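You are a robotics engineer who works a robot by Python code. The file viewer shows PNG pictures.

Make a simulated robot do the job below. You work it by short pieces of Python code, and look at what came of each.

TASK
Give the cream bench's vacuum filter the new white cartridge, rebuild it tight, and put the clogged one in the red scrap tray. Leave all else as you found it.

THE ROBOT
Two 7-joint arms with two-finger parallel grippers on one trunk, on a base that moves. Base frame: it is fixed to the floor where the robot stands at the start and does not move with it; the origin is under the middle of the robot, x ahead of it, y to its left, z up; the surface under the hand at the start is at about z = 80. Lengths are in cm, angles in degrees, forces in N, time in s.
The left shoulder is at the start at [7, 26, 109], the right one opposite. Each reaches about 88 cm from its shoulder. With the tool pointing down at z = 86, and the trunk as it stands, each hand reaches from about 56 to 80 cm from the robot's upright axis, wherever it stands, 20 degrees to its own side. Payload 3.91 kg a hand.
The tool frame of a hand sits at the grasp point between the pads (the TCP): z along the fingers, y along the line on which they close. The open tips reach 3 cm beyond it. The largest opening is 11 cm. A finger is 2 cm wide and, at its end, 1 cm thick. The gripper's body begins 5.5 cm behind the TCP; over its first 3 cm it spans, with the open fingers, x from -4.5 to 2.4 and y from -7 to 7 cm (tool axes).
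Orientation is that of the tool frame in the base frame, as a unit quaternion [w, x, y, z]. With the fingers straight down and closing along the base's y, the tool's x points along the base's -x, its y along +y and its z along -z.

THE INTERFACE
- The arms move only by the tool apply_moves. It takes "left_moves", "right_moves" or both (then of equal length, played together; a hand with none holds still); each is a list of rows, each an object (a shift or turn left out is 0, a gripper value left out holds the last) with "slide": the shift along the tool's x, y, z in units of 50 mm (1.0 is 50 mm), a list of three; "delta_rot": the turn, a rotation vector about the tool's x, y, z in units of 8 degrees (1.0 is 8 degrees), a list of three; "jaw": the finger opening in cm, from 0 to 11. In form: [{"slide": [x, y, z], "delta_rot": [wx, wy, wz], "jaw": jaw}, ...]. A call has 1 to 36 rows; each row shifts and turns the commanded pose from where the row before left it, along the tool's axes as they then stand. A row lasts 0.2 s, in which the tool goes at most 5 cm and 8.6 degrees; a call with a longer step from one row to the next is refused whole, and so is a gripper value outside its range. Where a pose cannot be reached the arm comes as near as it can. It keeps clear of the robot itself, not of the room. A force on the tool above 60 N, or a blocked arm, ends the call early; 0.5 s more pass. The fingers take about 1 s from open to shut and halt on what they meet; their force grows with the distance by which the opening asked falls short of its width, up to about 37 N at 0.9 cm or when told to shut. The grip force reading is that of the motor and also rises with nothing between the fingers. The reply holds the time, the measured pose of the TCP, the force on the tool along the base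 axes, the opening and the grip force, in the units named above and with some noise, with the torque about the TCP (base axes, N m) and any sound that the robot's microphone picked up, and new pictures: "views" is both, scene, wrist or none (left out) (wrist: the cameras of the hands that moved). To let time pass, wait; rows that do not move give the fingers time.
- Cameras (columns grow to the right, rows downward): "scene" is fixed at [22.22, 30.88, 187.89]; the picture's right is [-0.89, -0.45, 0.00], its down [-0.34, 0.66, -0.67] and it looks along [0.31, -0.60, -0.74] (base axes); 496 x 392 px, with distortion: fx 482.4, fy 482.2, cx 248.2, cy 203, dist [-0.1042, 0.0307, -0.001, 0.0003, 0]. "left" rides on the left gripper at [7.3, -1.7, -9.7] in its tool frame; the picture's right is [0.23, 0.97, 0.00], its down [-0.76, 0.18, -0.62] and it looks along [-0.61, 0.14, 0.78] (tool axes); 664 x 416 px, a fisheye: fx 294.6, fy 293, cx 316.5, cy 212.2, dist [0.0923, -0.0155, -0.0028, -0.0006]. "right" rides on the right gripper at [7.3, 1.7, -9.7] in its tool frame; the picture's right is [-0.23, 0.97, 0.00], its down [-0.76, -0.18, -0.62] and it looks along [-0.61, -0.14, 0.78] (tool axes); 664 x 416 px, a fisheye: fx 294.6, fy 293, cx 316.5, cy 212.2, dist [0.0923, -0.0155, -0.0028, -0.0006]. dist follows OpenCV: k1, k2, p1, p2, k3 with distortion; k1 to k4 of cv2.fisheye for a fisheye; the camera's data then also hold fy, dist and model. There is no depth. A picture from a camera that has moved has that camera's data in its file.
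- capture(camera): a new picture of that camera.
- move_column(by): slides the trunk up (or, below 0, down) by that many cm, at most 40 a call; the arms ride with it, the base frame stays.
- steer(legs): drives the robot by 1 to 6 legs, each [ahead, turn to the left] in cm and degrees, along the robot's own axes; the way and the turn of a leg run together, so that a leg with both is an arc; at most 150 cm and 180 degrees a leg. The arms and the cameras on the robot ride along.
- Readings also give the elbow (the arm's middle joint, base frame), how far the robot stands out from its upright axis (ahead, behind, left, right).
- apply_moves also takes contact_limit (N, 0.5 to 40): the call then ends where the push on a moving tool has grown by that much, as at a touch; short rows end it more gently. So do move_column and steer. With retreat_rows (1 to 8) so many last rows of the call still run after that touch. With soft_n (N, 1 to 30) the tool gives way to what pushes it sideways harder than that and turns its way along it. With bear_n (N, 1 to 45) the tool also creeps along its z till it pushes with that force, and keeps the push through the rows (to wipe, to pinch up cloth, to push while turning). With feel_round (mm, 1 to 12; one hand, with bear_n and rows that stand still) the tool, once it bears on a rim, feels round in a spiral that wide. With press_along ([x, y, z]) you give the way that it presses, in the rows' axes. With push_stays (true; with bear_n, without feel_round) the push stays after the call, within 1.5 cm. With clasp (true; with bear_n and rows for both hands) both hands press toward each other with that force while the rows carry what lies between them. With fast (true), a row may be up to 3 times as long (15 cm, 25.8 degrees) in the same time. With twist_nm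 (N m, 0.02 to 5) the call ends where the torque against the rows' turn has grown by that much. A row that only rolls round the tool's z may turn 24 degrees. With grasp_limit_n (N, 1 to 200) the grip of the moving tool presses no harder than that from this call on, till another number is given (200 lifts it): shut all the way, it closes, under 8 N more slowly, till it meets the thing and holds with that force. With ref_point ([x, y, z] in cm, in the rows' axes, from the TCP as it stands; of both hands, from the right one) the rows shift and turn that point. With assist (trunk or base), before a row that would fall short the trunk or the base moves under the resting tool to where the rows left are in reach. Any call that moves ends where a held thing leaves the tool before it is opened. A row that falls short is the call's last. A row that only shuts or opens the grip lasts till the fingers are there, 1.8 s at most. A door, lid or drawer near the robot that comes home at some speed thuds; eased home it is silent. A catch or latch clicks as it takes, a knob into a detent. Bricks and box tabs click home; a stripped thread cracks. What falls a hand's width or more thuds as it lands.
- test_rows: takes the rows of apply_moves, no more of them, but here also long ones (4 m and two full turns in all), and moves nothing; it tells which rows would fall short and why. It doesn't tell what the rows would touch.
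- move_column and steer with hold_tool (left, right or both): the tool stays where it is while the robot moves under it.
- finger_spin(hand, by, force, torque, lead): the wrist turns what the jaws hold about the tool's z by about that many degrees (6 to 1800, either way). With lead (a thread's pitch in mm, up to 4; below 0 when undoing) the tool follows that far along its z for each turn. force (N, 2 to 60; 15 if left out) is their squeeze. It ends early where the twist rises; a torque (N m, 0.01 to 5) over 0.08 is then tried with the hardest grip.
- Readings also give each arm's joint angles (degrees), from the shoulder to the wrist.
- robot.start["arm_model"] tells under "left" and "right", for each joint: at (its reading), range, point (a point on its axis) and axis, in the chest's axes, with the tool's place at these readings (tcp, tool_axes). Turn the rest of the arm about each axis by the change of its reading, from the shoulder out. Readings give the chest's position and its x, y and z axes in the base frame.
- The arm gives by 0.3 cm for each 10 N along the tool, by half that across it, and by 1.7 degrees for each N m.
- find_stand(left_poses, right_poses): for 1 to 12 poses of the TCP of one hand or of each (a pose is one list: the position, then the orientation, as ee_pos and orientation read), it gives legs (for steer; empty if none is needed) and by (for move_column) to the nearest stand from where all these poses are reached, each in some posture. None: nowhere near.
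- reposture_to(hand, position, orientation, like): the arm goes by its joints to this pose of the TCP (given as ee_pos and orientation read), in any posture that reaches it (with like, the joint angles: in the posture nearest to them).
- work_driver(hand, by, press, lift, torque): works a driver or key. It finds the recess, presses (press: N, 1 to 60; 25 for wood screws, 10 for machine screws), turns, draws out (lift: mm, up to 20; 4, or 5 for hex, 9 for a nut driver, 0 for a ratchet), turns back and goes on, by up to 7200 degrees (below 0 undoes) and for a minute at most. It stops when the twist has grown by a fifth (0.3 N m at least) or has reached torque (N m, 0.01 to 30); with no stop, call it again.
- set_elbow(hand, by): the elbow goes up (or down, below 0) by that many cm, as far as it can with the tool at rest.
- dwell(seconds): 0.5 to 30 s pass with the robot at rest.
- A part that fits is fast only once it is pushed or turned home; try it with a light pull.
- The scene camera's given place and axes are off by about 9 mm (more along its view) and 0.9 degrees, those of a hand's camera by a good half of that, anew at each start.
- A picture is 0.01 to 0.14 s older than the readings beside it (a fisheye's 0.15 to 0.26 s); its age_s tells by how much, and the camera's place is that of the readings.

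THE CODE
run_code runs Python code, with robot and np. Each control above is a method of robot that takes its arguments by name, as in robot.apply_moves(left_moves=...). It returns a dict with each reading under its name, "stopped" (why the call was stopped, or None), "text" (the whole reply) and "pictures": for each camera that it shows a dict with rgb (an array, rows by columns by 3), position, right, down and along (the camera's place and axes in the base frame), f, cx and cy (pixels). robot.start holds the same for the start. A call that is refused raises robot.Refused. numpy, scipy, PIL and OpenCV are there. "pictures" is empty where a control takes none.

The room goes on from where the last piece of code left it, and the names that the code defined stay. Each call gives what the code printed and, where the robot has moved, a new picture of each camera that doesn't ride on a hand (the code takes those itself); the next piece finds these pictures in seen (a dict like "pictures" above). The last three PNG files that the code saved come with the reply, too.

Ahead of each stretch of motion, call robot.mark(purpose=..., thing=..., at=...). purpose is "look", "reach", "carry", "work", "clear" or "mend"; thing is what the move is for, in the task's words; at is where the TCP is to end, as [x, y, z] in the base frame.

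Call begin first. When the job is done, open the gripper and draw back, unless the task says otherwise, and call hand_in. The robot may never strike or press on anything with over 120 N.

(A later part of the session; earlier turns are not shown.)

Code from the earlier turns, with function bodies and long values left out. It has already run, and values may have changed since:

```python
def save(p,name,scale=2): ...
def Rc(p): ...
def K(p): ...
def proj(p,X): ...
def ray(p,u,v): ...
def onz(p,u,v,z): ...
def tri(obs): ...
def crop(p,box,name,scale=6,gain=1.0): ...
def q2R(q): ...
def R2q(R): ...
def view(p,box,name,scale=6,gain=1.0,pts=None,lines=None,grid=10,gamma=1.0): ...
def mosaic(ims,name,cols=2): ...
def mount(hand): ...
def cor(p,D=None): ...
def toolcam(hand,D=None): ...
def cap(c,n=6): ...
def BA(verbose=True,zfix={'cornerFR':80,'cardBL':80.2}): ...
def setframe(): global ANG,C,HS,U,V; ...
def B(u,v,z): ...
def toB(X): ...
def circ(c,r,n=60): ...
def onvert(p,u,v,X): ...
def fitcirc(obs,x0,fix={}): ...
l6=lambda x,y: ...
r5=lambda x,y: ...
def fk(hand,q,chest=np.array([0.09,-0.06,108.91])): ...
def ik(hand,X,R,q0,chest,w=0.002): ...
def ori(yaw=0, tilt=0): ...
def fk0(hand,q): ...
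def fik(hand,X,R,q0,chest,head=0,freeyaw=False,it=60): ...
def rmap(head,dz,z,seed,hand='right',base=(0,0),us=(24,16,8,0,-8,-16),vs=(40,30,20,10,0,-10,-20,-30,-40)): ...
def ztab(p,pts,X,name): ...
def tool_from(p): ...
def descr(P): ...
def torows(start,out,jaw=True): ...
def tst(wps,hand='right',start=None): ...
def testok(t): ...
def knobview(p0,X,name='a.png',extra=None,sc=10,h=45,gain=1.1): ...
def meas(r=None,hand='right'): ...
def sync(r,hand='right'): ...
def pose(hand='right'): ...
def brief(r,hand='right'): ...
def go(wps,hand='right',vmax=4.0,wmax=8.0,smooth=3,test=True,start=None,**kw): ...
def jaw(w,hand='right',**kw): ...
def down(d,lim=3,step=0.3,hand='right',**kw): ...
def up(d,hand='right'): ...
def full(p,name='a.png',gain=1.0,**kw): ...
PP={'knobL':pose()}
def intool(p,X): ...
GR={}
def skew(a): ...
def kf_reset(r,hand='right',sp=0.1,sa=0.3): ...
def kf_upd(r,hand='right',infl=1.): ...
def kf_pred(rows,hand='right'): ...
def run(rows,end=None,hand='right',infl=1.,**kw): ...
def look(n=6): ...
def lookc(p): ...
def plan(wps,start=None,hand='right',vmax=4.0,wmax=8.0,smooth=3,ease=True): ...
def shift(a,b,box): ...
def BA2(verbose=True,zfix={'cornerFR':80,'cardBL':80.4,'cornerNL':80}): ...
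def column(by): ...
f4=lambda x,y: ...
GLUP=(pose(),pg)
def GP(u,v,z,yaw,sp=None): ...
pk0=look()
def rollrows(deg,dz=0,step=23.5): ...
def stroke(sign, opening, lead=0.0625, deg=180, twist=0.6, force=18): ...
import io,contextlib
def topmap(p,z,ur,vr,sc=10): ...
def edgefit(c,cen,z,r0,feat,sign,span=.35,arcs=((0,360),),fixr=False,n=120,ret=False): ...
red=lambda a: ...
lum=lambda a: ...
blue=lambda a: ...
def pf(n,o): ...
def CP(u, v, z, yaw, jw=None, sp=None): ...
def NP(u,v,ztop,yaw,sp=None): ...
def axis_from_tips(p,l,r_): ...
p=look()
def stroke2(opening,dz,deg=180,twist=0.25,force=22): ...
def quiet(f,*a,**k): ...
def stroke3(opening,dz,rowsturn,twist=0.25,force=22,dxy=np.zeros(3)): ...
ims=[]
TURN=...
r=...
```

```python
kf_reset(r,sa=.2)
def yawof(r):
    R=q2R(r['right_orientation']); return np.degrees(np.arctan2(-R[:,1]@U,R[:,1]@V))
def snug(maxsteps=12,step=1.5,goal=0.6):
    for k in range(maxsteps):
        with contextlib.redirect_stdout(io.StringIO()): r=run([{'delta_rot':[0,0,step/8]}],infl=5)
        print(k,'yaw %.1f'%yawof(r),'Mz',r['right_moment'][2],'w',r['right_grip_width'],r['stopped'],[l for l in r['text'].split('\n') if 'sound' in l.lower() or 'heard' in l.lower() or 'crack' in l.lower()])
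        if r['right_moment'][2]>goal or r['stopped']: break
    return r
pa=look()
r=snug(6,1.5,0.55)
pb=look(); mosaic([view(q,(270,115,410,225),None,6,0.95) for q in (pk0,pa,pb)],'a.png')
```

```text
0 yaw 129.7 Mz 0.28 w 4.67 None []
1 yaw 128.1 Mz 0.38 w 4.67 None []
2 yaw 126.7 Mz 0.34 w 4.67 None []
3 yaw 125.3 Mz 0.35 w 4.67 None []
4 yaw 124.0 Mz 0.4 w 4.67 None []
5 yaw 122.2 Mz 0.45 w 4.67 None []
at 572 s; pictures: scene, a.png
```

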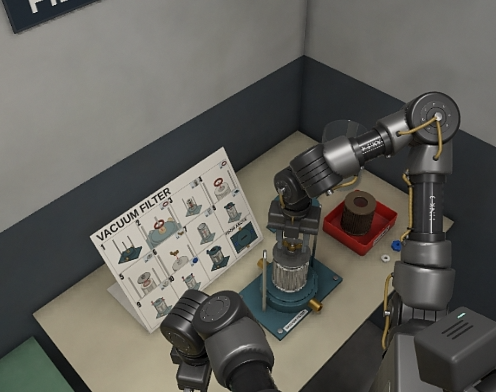

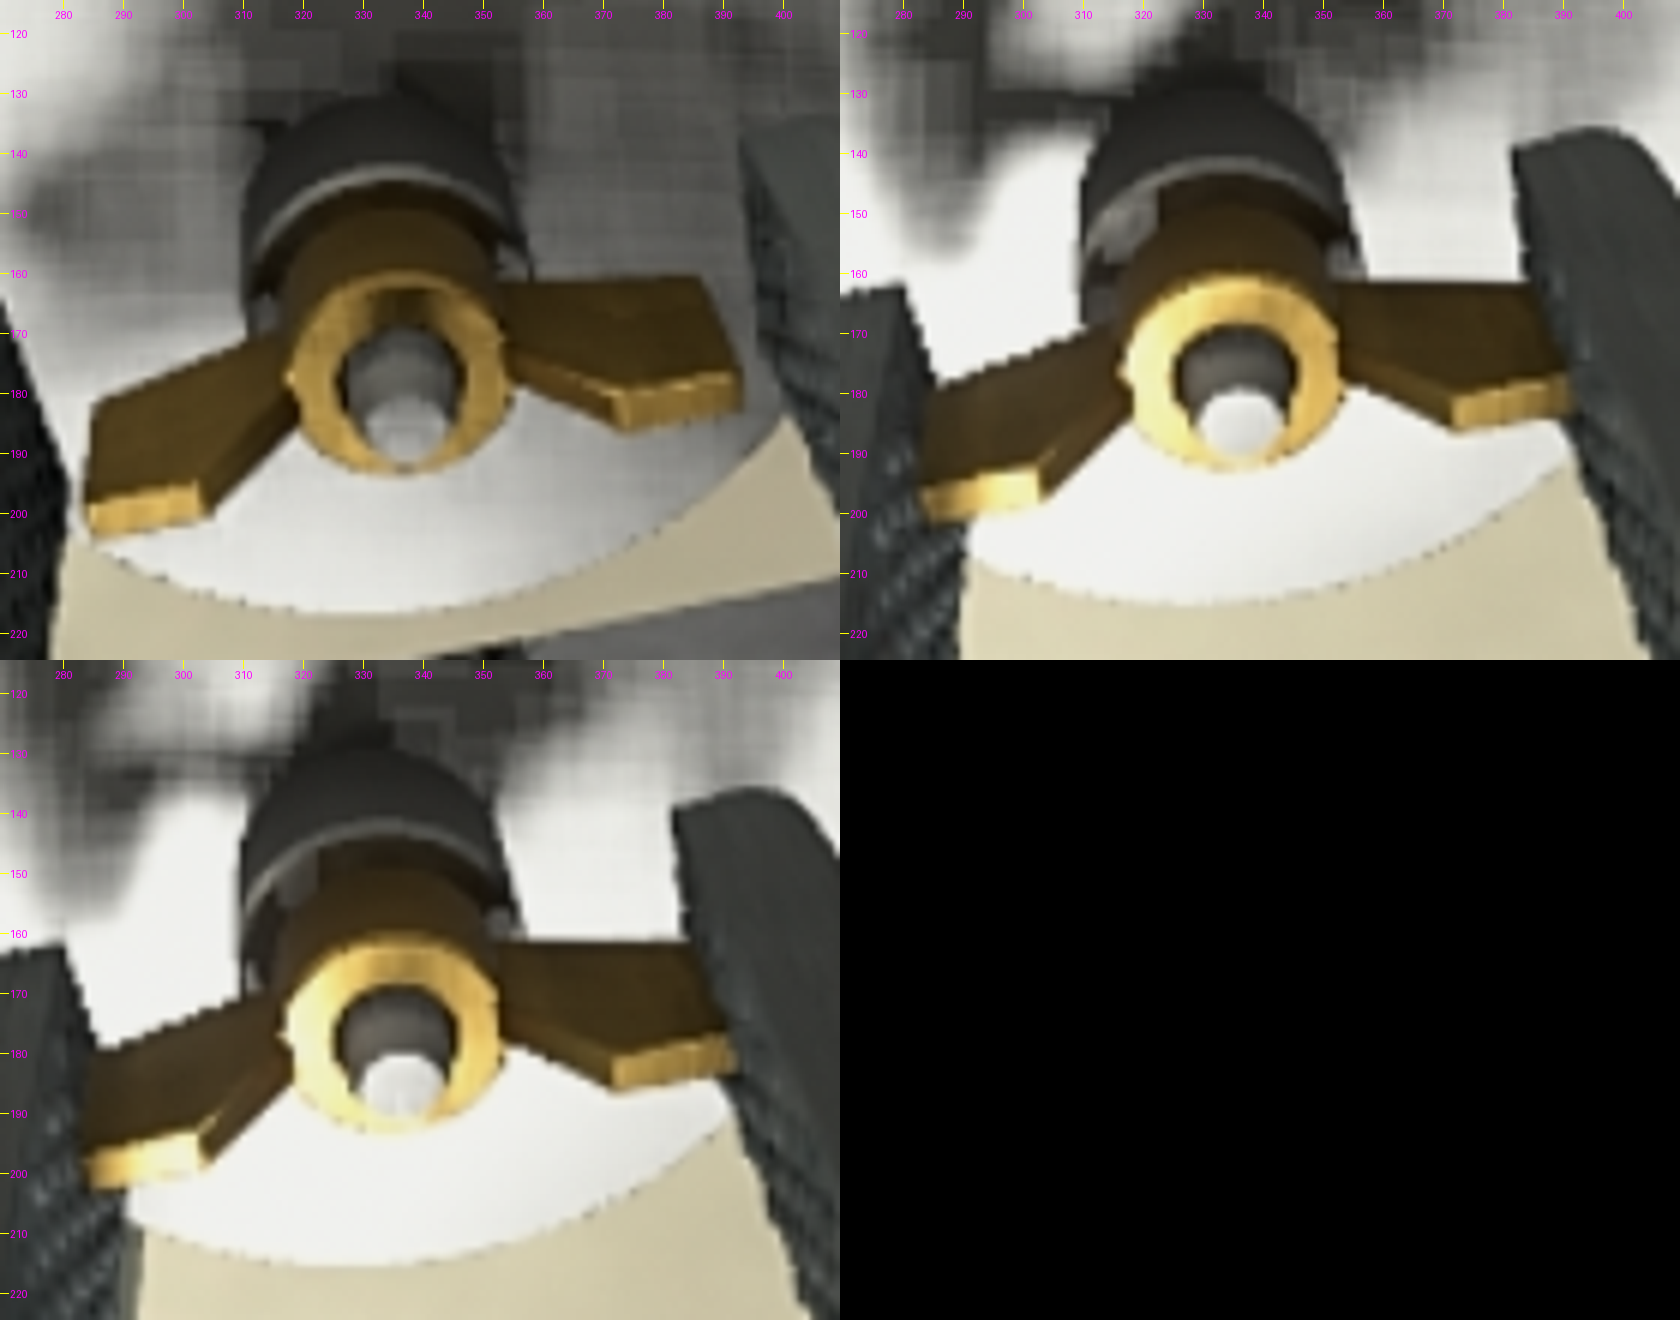

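```python
r=run(rollrows(22,step=2),twist_nm=0.5,infl=5); print(yawof(r),r['right_moment'])
pb=look(); view(pb,(270,115,410,225),'a.png',6,0.95)
```

```text
t 574.8 B[  0.04  -0.15 101.75] yaw 99.2 zaxis [-0.  0.] | cap [ -0.03  -0.06 101.77] ee [  0.13  -0.16 101.77] 
    F [-0.41  0.6   0.5 ] M [ 0.   -0.01  0.24] grip 4.65 35.6 q [  0. 133.   8. 129. -64.  37.  75.] chest 106.88
    innov [0.01 0.04 0.01] [ 0.2  -0.    1.09]
100.31761034889227 [0.0, -0.01, 0.24]
at 575 s; pictures: scene, a.png
```

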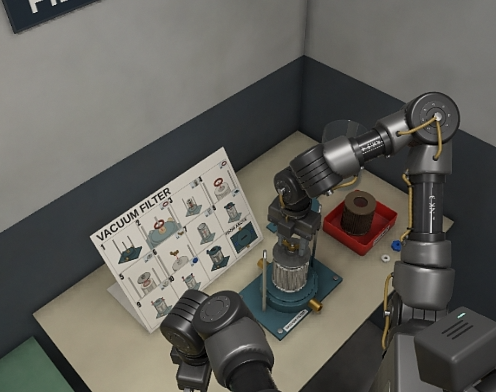

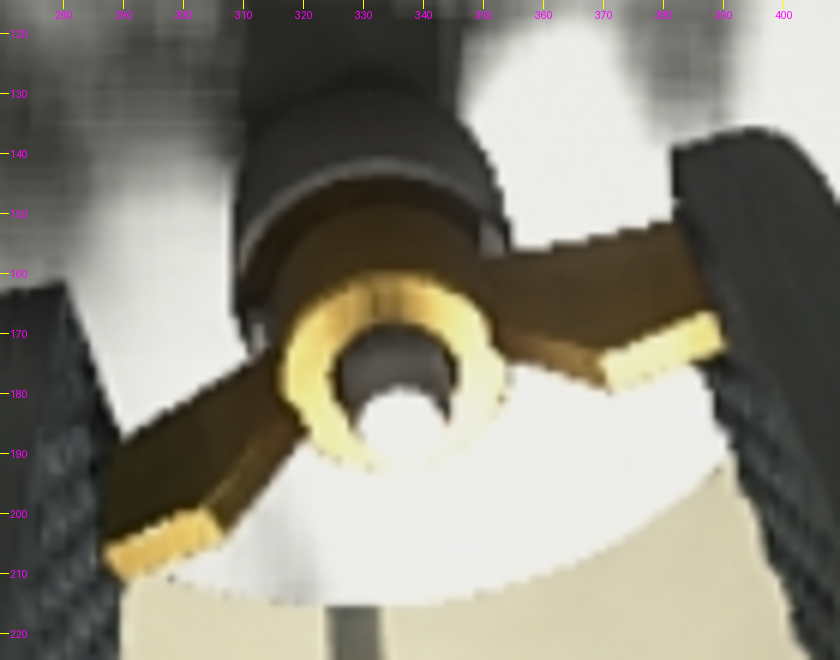

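```python
c=cor(lookc(pb)); w1=onz(c,288.5,208.5,100.6); w2=onz(c,389.5,169.5,100.6); d=toB(w1)-toB(w2); print('wing yaw',np.degrees(np.arctan2(-d[0],d[1]))%180)
robot.mark(purpose='clear',thing='wing nut of the vacuum filter',at=up(8.8).tolist())
r=jaw(6.0); kf_reset(r,sa=.2)
r=column(8.8)
PTOP=look(); full(PTOP,'b.png')
robot.mark(purpose='reach',thing='glass bowl of the vacuum filter',at=PP['glass'][0].tolist())
b=toB(PP['glass'][0])
r=go([(B(4,-8,112),ori(120),5),(B(13,-31,110),ori(187),2.8),(B(b[0],b[1],106.5),ori(200),2.2),(B(b[0],b[1],102.3),ori(200),2.2,1.5)])
p=look(); PG5=p; c=cor(lookc(p))
view(p,(260,0,620,260),'a.png',4,1.5,grid=20,lines=[proj(c,circ(B(17.3,-44.33,z),r_)) for z,r_ in[(97.8,6.8),(80,6.45)]])
```

```text
wing yaw 110.54036081786778
t 575.4 B[  0.07  -0.12 101.72] yaw 99.4 zaxis [-0.  0.] | cap [  0.05  -0.02 101.65] ee [  0.11  -0.17 101.74] 
    F [ 0.33 -0.09 -0.1 ] M [-0.01 -0.04 -0.01] grip 6.01 0.0 q [  0. 133.   8. 129. -64.  37.  75.] chest 106.88
    innov [ 0.04  0.05 -0.06] [0.18 0.09 0.59]
t 577.1 B[  0.13  -0.15 110.38] yaw 99.8 zaxis [-0.  0.] | cap [  0.11  -0.12 110.44] ee [  0.2   -0.24 110.3 ] 
    F [ 0.22  0.92 -0.4 ] M [-0.03 -0.   -0.06] grip 6.01 0.1 q [  0. 133.   8. 129. -64.  37.  75.] chest 115.69
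t 581.1 B[ 14.83 -38.16 102.45] yaw -160.2 zaxis [ 0. -0.] | cap [ 14.73 -38.18 102.55] ee [ 14.79 -38.09 102.45] 
    F [0.57 0.19 0.1 ] M [ 0.    0.02 -0.03] grip 2.21 0.1 q [-17. 122. -44.  58. -44.  57. -90.] chest 115.77
    innov [-0.24 -0.02  0.2 ] [-0.16 -0.16 -0.29]
at 581 s; pictures: scene, b.png, a.png
```

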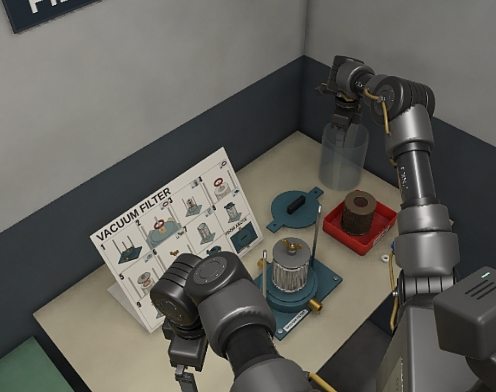

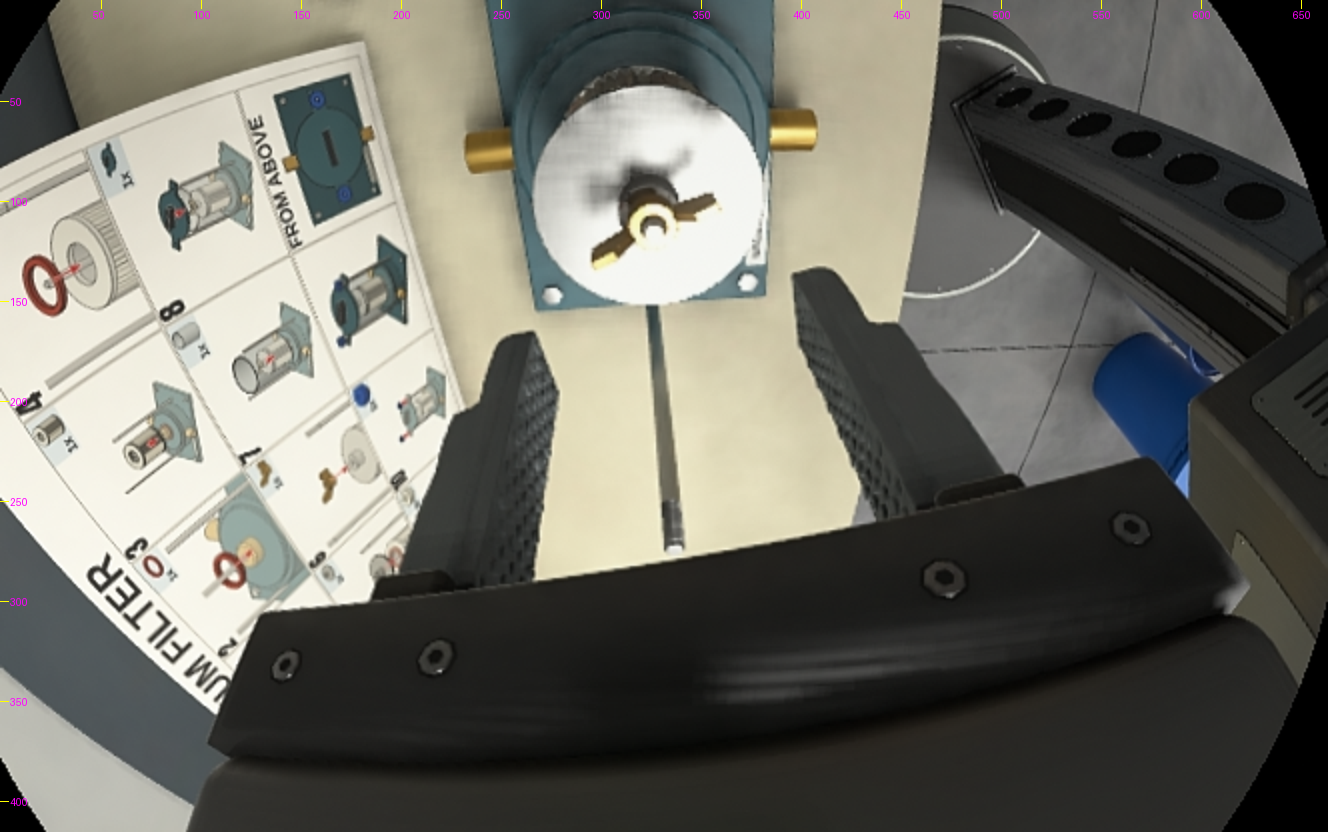

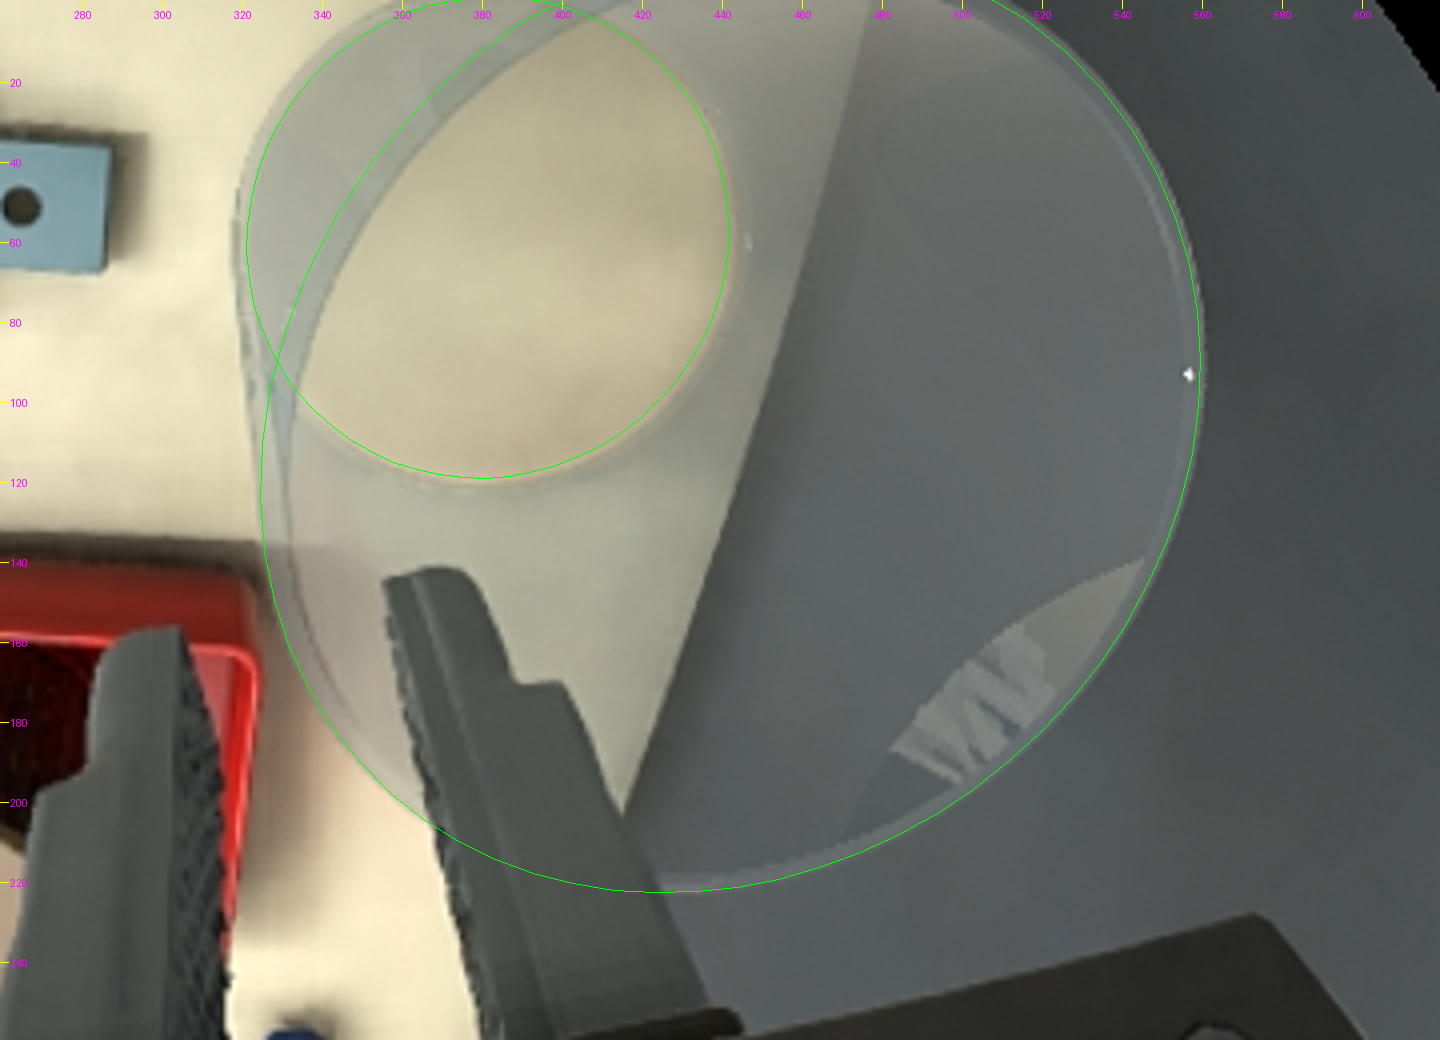

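```python
p=look()
full(p,'now.png')
```

```text
at 581 s; pictures: now.png
```

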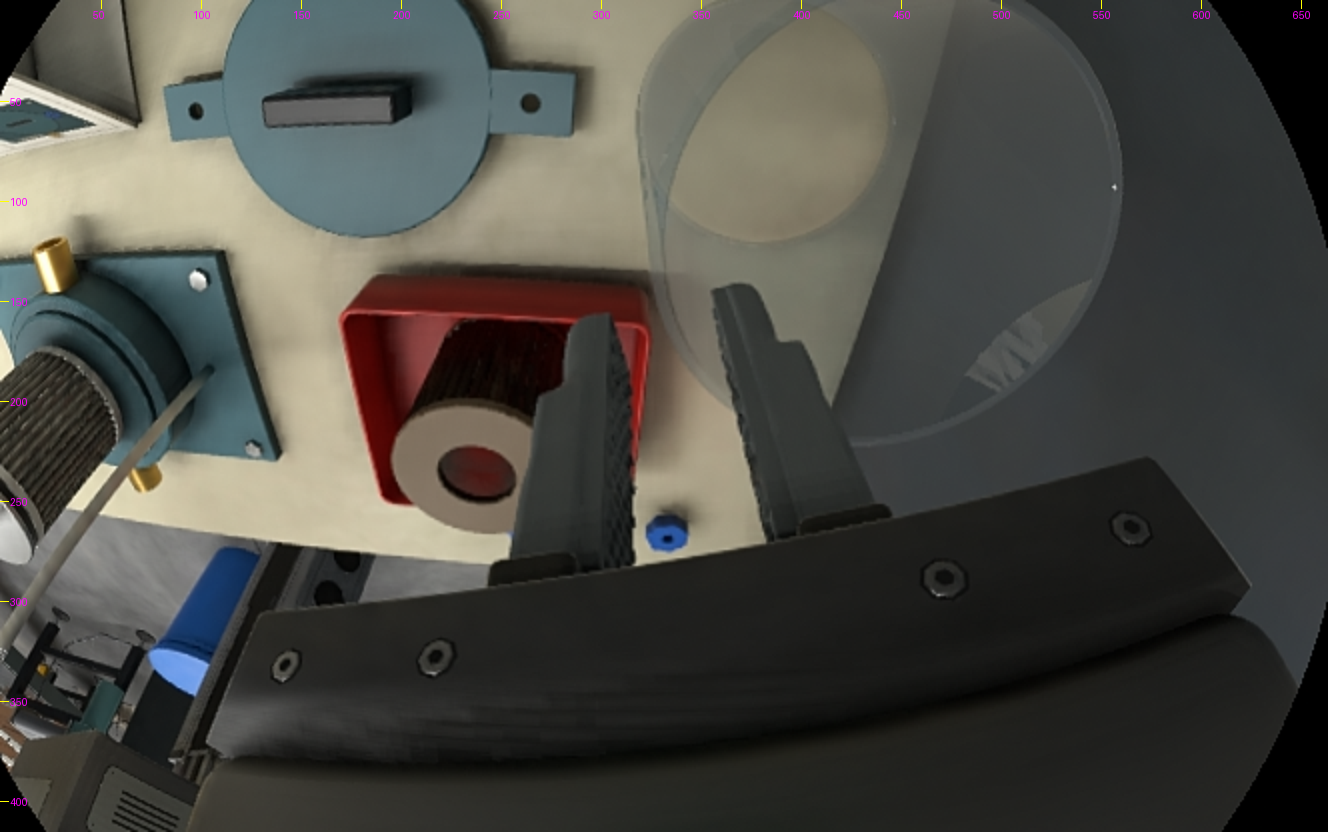

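```python
c=cor(lookc(p))
view(p,(290,0,600,260),'a.png',4,1.6,lines=[proj(c,circ(B(17.3,-44.33,97.8),6.8))])
robot.mark(purpose='reach',thing='glass',at=B(15.03,-38.11,97.15).tolist())
r=go([(B(15.03,-38.11,100.8),ori(200)),(B(15.03,-38.11,97.15),ori(200))],vmax=1.2,contact_limit=6)
p=look(); full(p,'now.png')
```

```text
t 583.9 B[ 14.99 -38.11  97.19] yaw -160.1 zaxis [ 0. -0.] | cap [ 14.84 -38.05  97.26] ee [ 15.03 -38.1   97.23] 
    F [-0.47 -0.48 -1.  ] M [0.05 0.01 0.  ] grip 2.21 0.1 q [-18. 117. -42.  59. -42.  51. -88.] chest 115.77
    innov [-0.1   0.04  0.1 ] [-0.23 -0.11 -0.34]
at 584 s; pictures: scene, a.png, now.png
```

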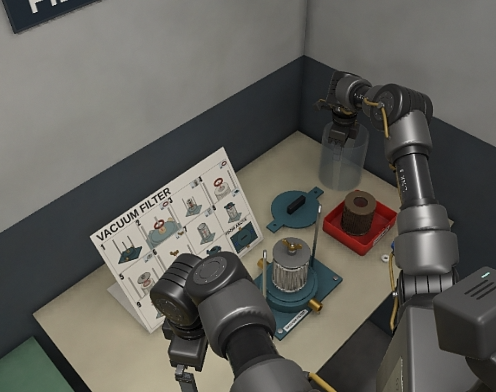

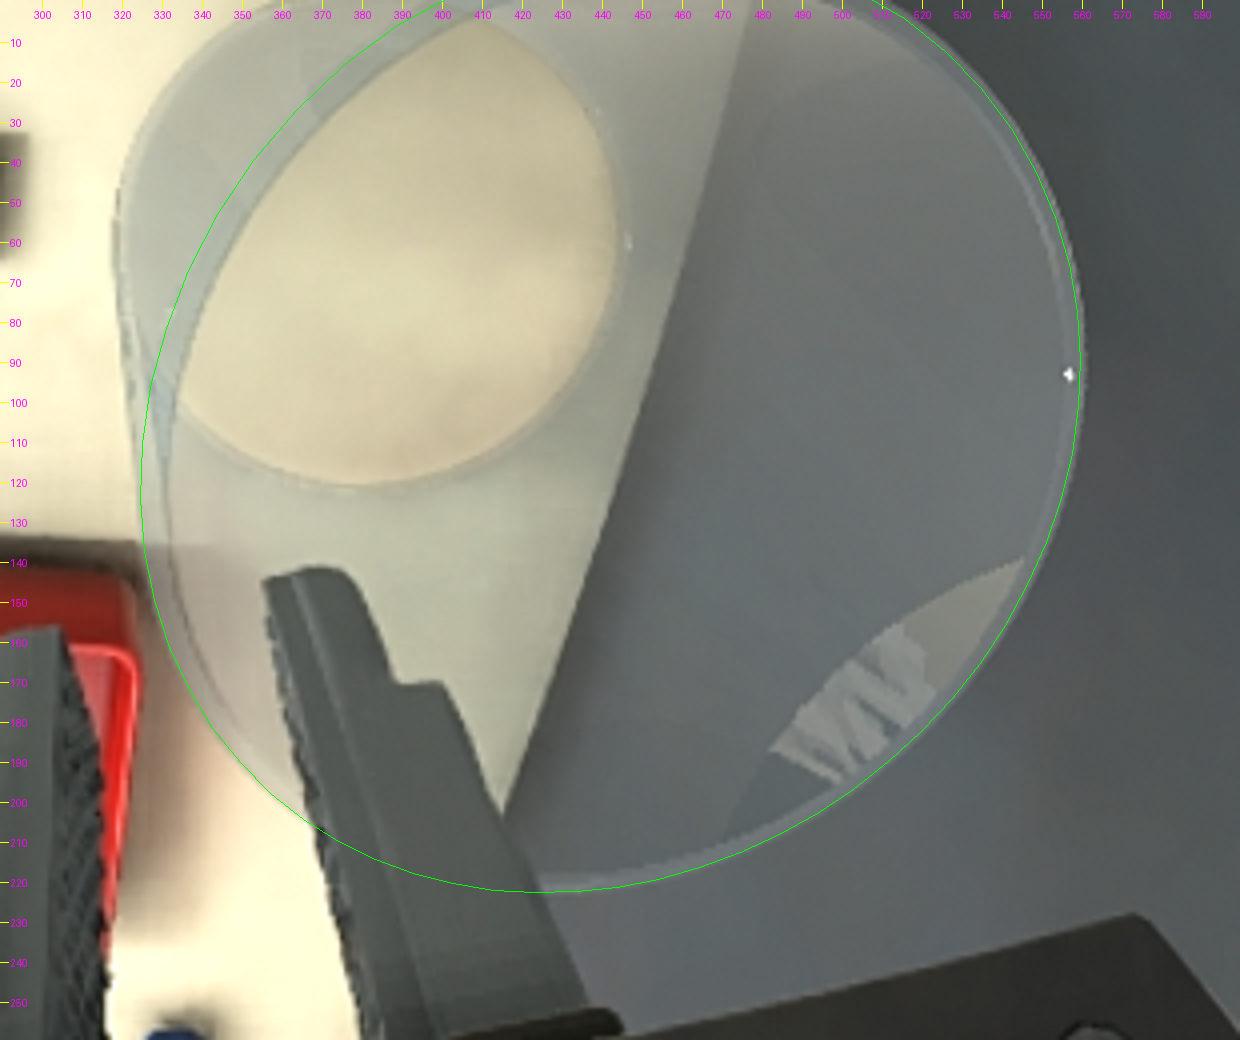

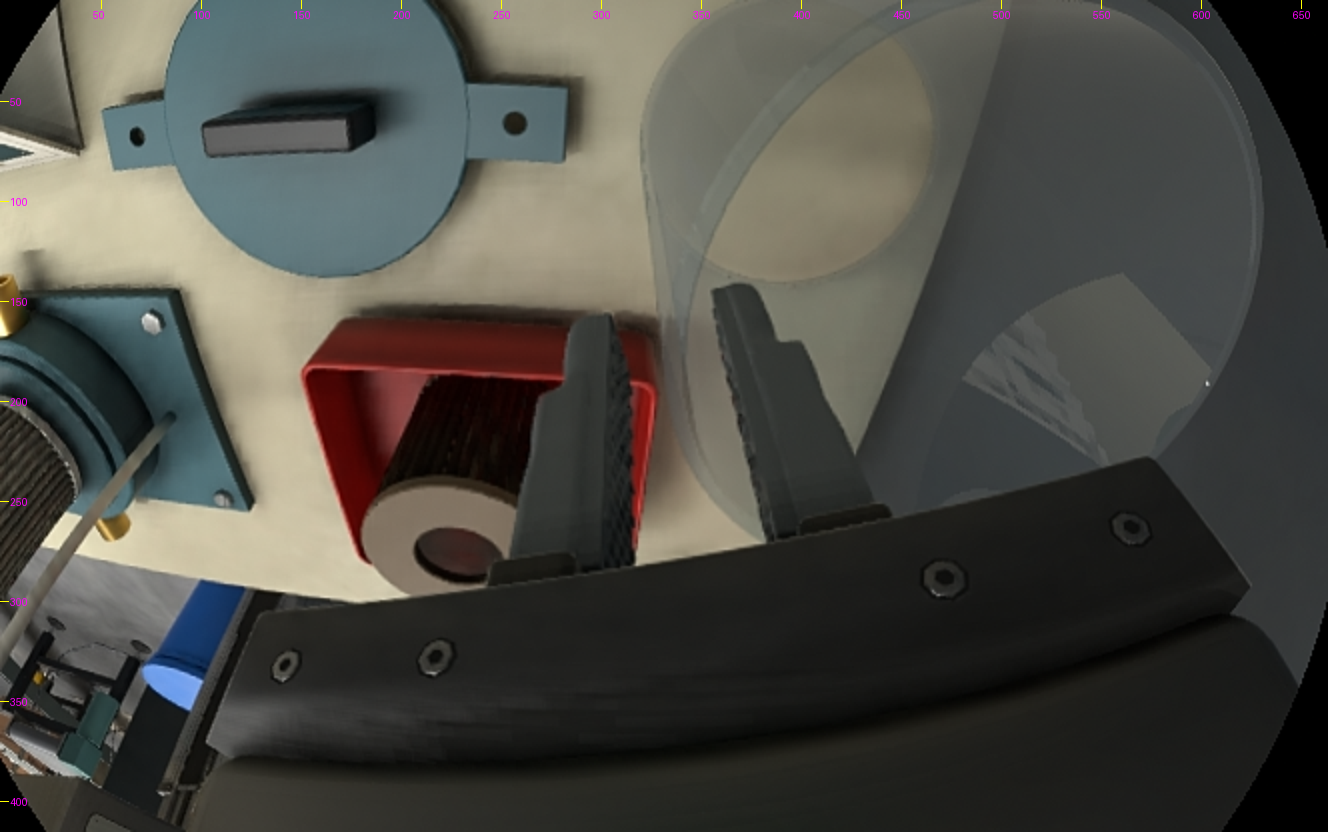

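```python
r=jaw(0,grasp_limit_n=30)
PG6=look()
mosaic([view(PG6,(290,0,664,300),None,2,1.4),view(GR['glass'][1],(290,0,664,300),None,2,1.4),view(GLUP[1],(290,0,664,300),None,2,1.4)],'a.png',2)
wp=[GP(17.3,-44.3,102,200),GP(17.3,-42,107,195),GP(17.3,-28,113,160),GP(15,-13,118,122),GP(10,-2,119.4,96),GP(3,-.2,119.6,90),GP(0.05,-.15,119.6,90),GP(0.05,-.15,112,90)]
tst(wp)
```

```text
t 584.9 B[ 14.98 -38.09  97.2 ] yaw -160.0 zaxis [ 0. -0.] | cap [ 14.91 -38.03  97.18] ee [ 14.99 -38.08  97.25] 
    F [ 0.3  -0.02  0.07] M [ 0.03  0.   -0.01] grip 0.46 36.9 q [-18. 117. -42.  59. -41.  51. -88.] chest 115.77
    innov [-0.04  0.06  0.02] [ 0.01 -0.19  0.28]
{'stopped': None, 'text': 'every row is in reach', 'every row is in reach': ''}
at 585 s; pictures: scene, a.png
```

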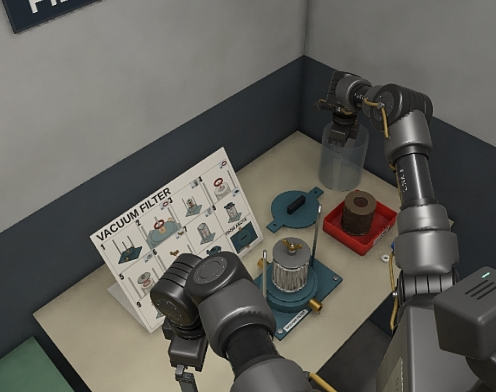

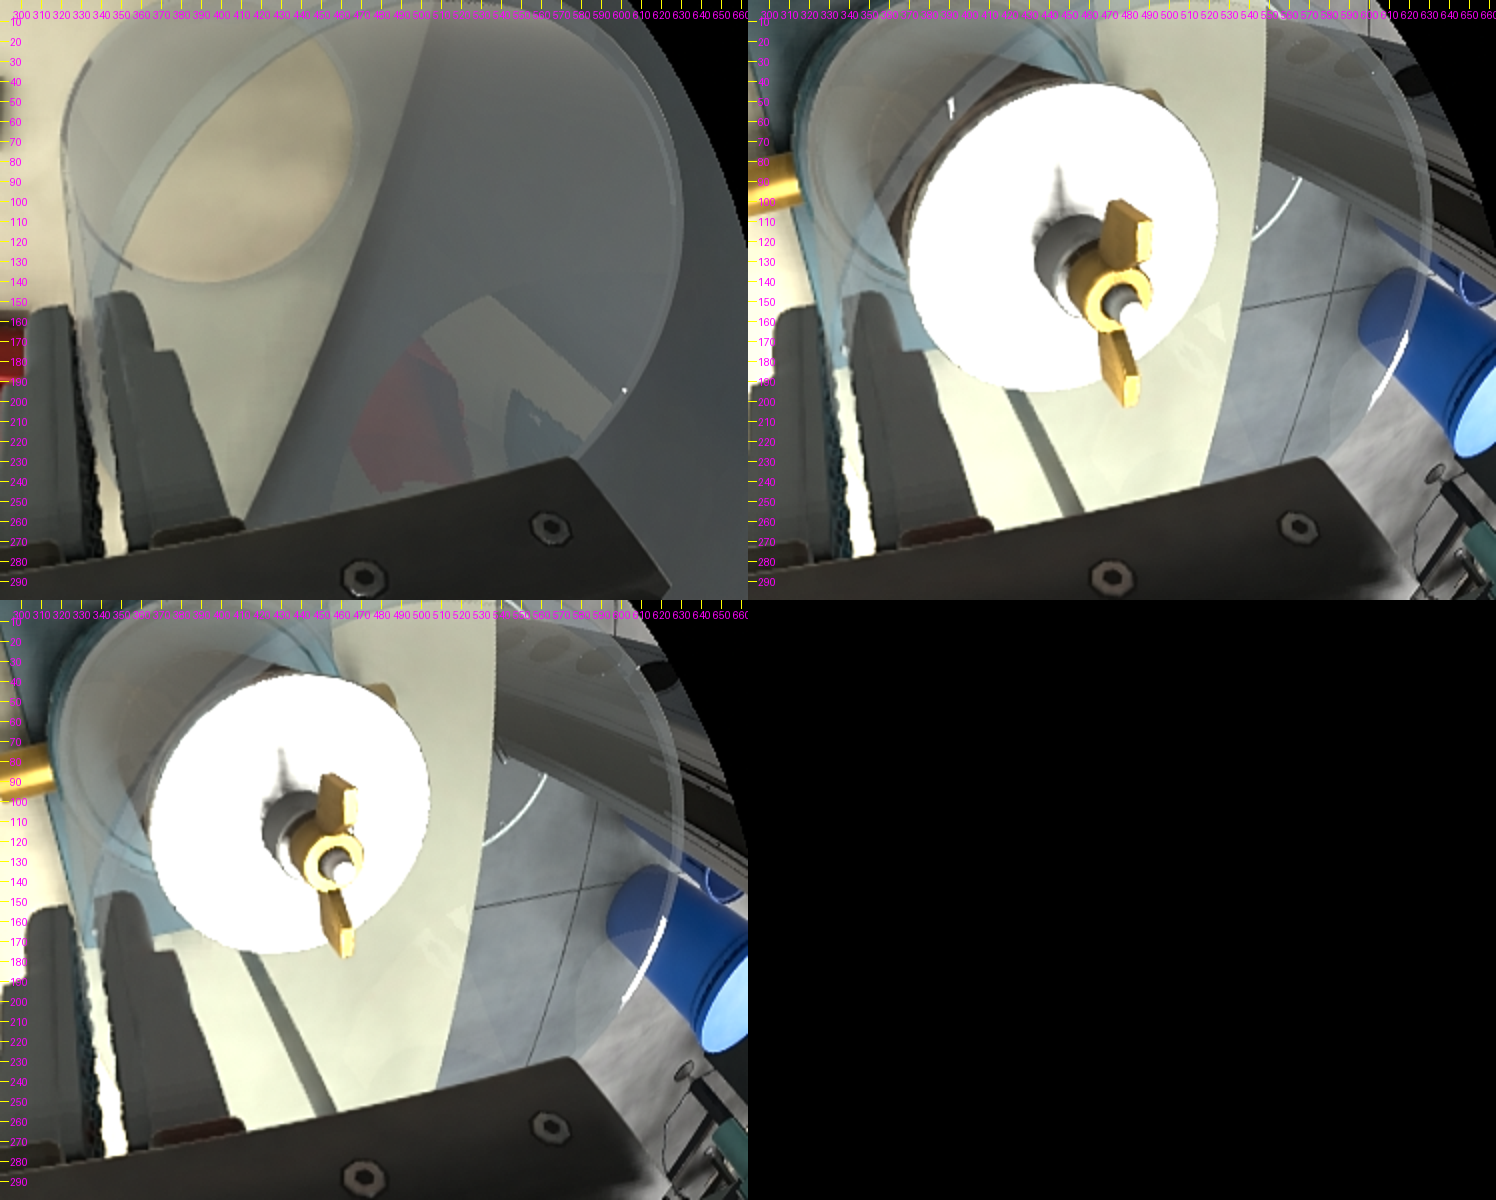

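```python
robot.mark(purpose='carry',thing='glass',at=B(6.74,-0.24,101.77).tolist())
wp=[GP(17.3,-44.3,102,200),GP(17.3,-42,107,195),GP(17.3,-28,113,160),GP(15,-13,118,122),GP(10,-2,119.4,96),GP(3,-.2,119.7,90),GP(0.2,-.2,119.7,90),GP(0.12,-.2,119.0,90)]
r=go(wp,vmax=3.2)
PG7=look(); full(PG7,'now.png')
```

```text
t 589.9 B[  6.75  -0.18 119.03] yaw 90.0 zaxis [ 0. -0.] | cap [  6.75  -0.01 119.06] ee [  6.78  -0.24 119.14] 
    F [-0.67  0.41 -3.6 ] M [-0.02 -0.19  0.  ] grip 0.46 37.1 q [ -6. 140.  12. 104. -76.  48.  64.] chest 115.73
    innov [0.03 0.08 0.1 ] [-0.31 -0.2   0.08]
at 590 s; pictures: scene, now.png
```

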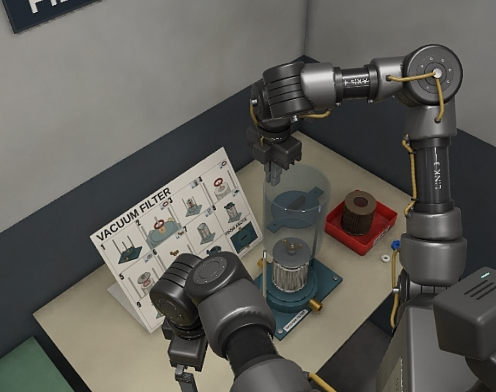

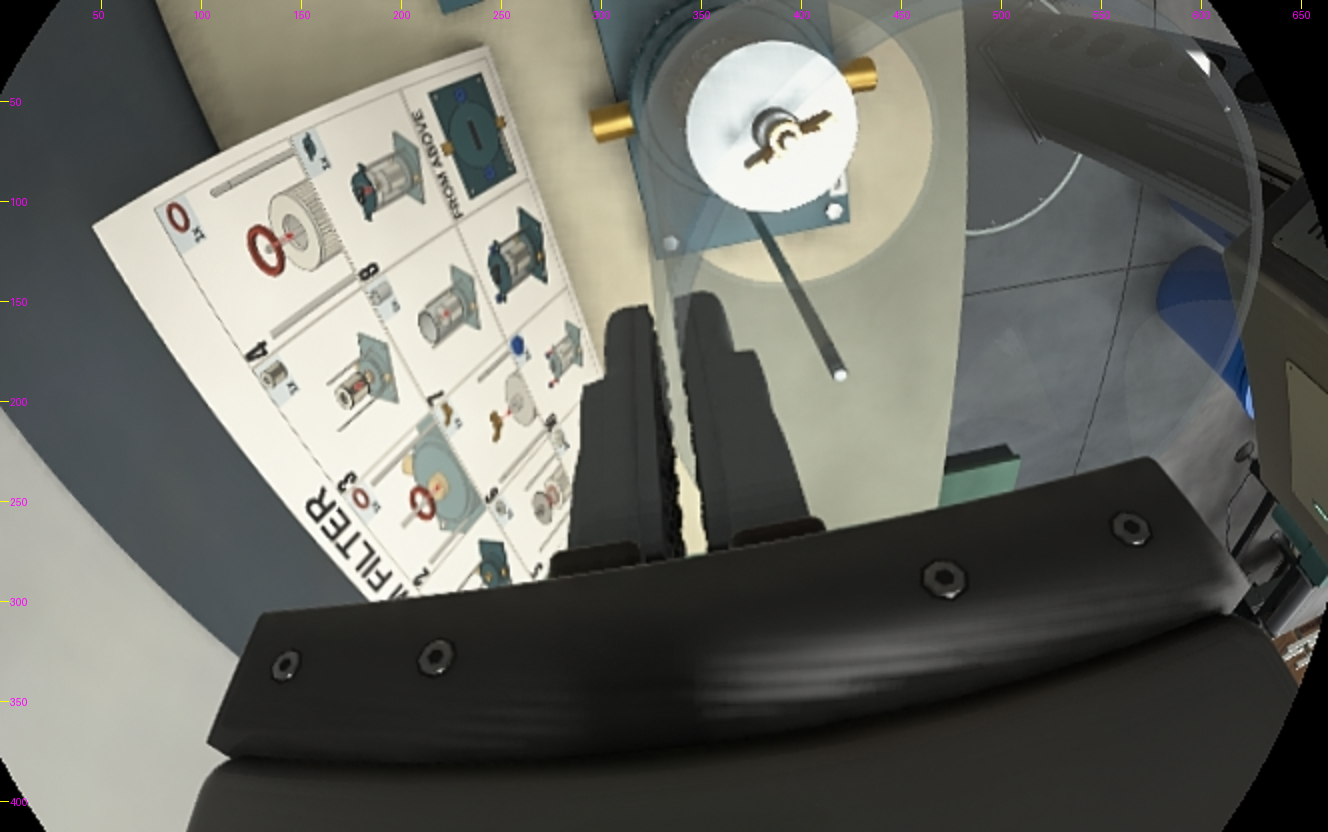

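```python
r=go([(B(6.74,-0.22,104.28),ori(90))],vmax=2.4)
PG8=look()
box=(290,0,520,200)
mosaic([view(PG8,box,None,4,1.2),view(GLUP[1],box,None,4,1.2)],'a.png',2)
print(toB(PG8['position']),toB(GLUP[1]['position']))
```

```text
t 592.1 B[  6.73  -0.22 104.25] yaw 90.0 zaxis [ 0. -0.] | cap [  6.62  -0.2  104.19] ee [  6.79  -0.27 104.21] 
    F [-0.95 -0.01 -4.3 ] M [ 0.   -0.23  0.01] grip 0.46 37.4 q [-16. 127.  12. 118. -66.  27.  78.] chest 115.73
    innov [-0.03 -0.01 -0.08] [-0.21 -0.03  0.02]
[  4.92  -7.47 113.91] [  5.09  -7.6  114.04]
at 592 s; pictures: scene, a.png
```

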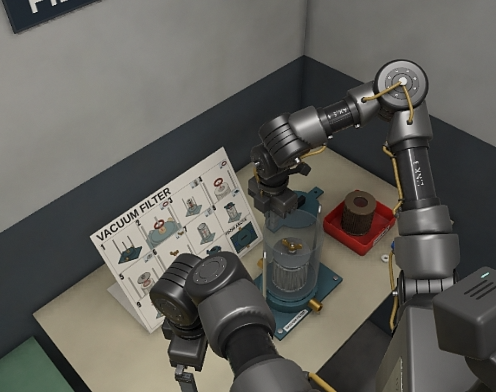

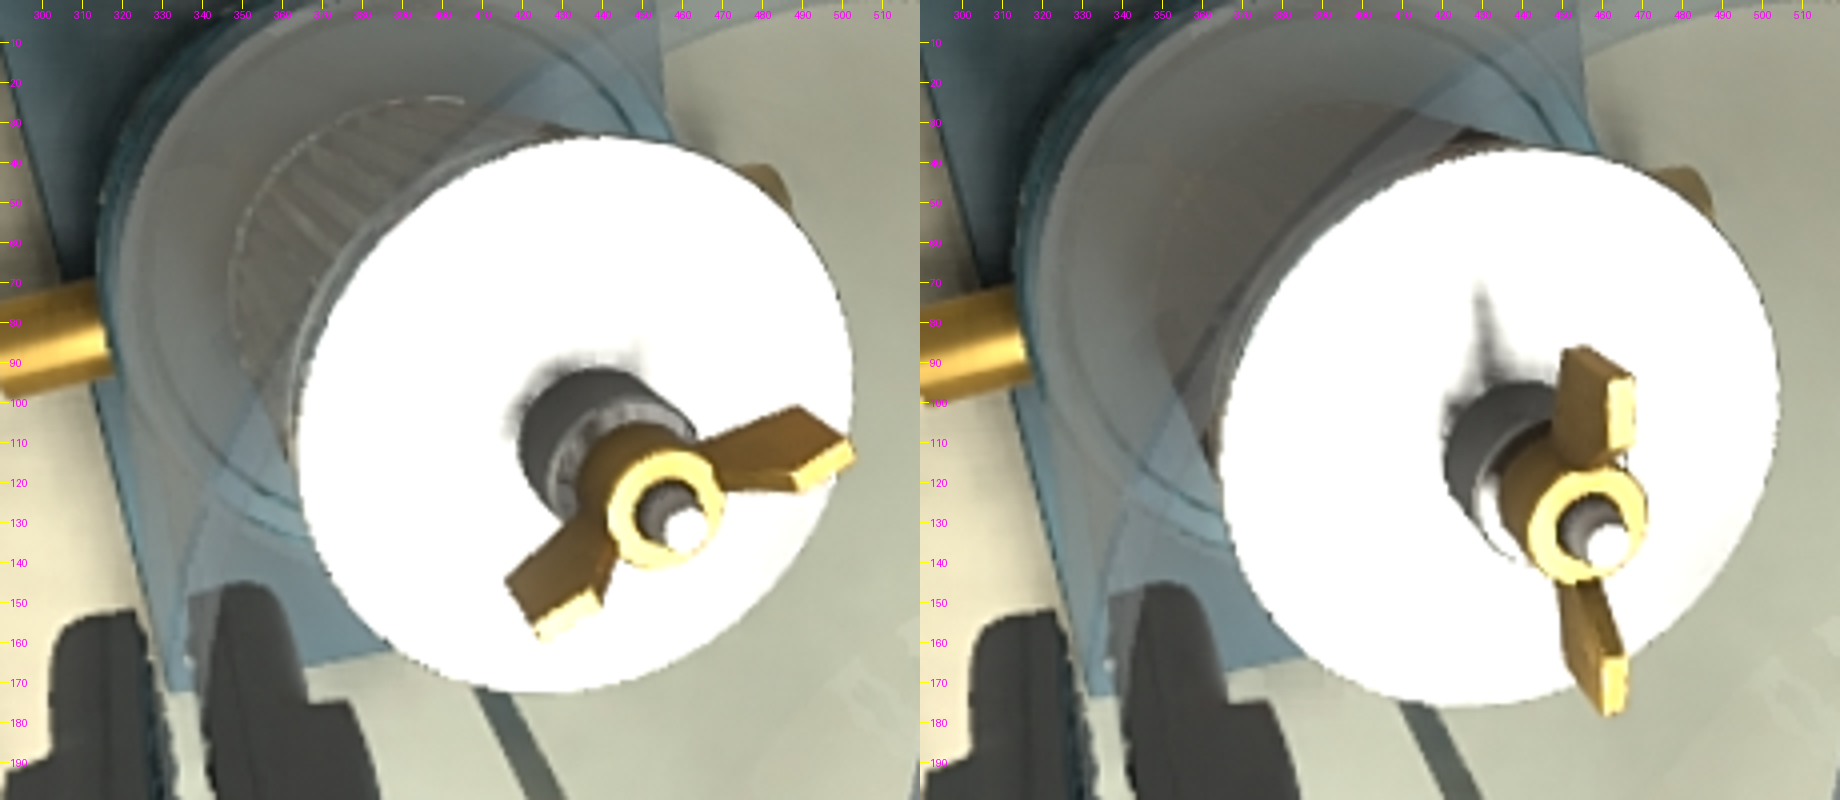

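```python
c8=cor(lookc(PG8))
box=(300,0,480,160)
X=pose()[0]
# glass bottom in PG7, put in the present pose (rides with the camera)
q7=dict(c8); q7['rgb']=PG7['rgb']
q6=dict(c8); q6['rgb']=PG6['rgb']
zb=X[2]-17.17
for q in (q7,q6):
    cen,r_,res,n=edgefit(q,B(0.1,-.2,zb),zb,6.45,lambda a:a[...,0]-a[...,2],-1,span=.45,arcs=((60,240),))
    print(toB(cen),r_,res,n)
ims=[view(q,box,None,5,1.3,lines=[proj(c8,circ(B(0.1,-.22,zb),6.45)),proj(c8,circ(B(0.1,-.22,zb),6.8))]) for q in (q7,q6)]
ims+=[view(PG8,box,None,5,1.5,lines=[proj(c8,circ(B(0,-.1,85.7),6.38))]),view(PG8,box,None,5,1.5)]
mosaic(ims,'a.png',2)
print(toB(onz(c8,461,131.5,100.9)))
```

```text
[ 0.05 -0.22 87.08] 6.562879114363357 0.011283672554561974 59
[-0.01 -0.2  87.08] 6.543463420846678 0.013194450079964781 61
[  0.3   -0.62 100.9 ]
at 592 s; pictures: a.png
```

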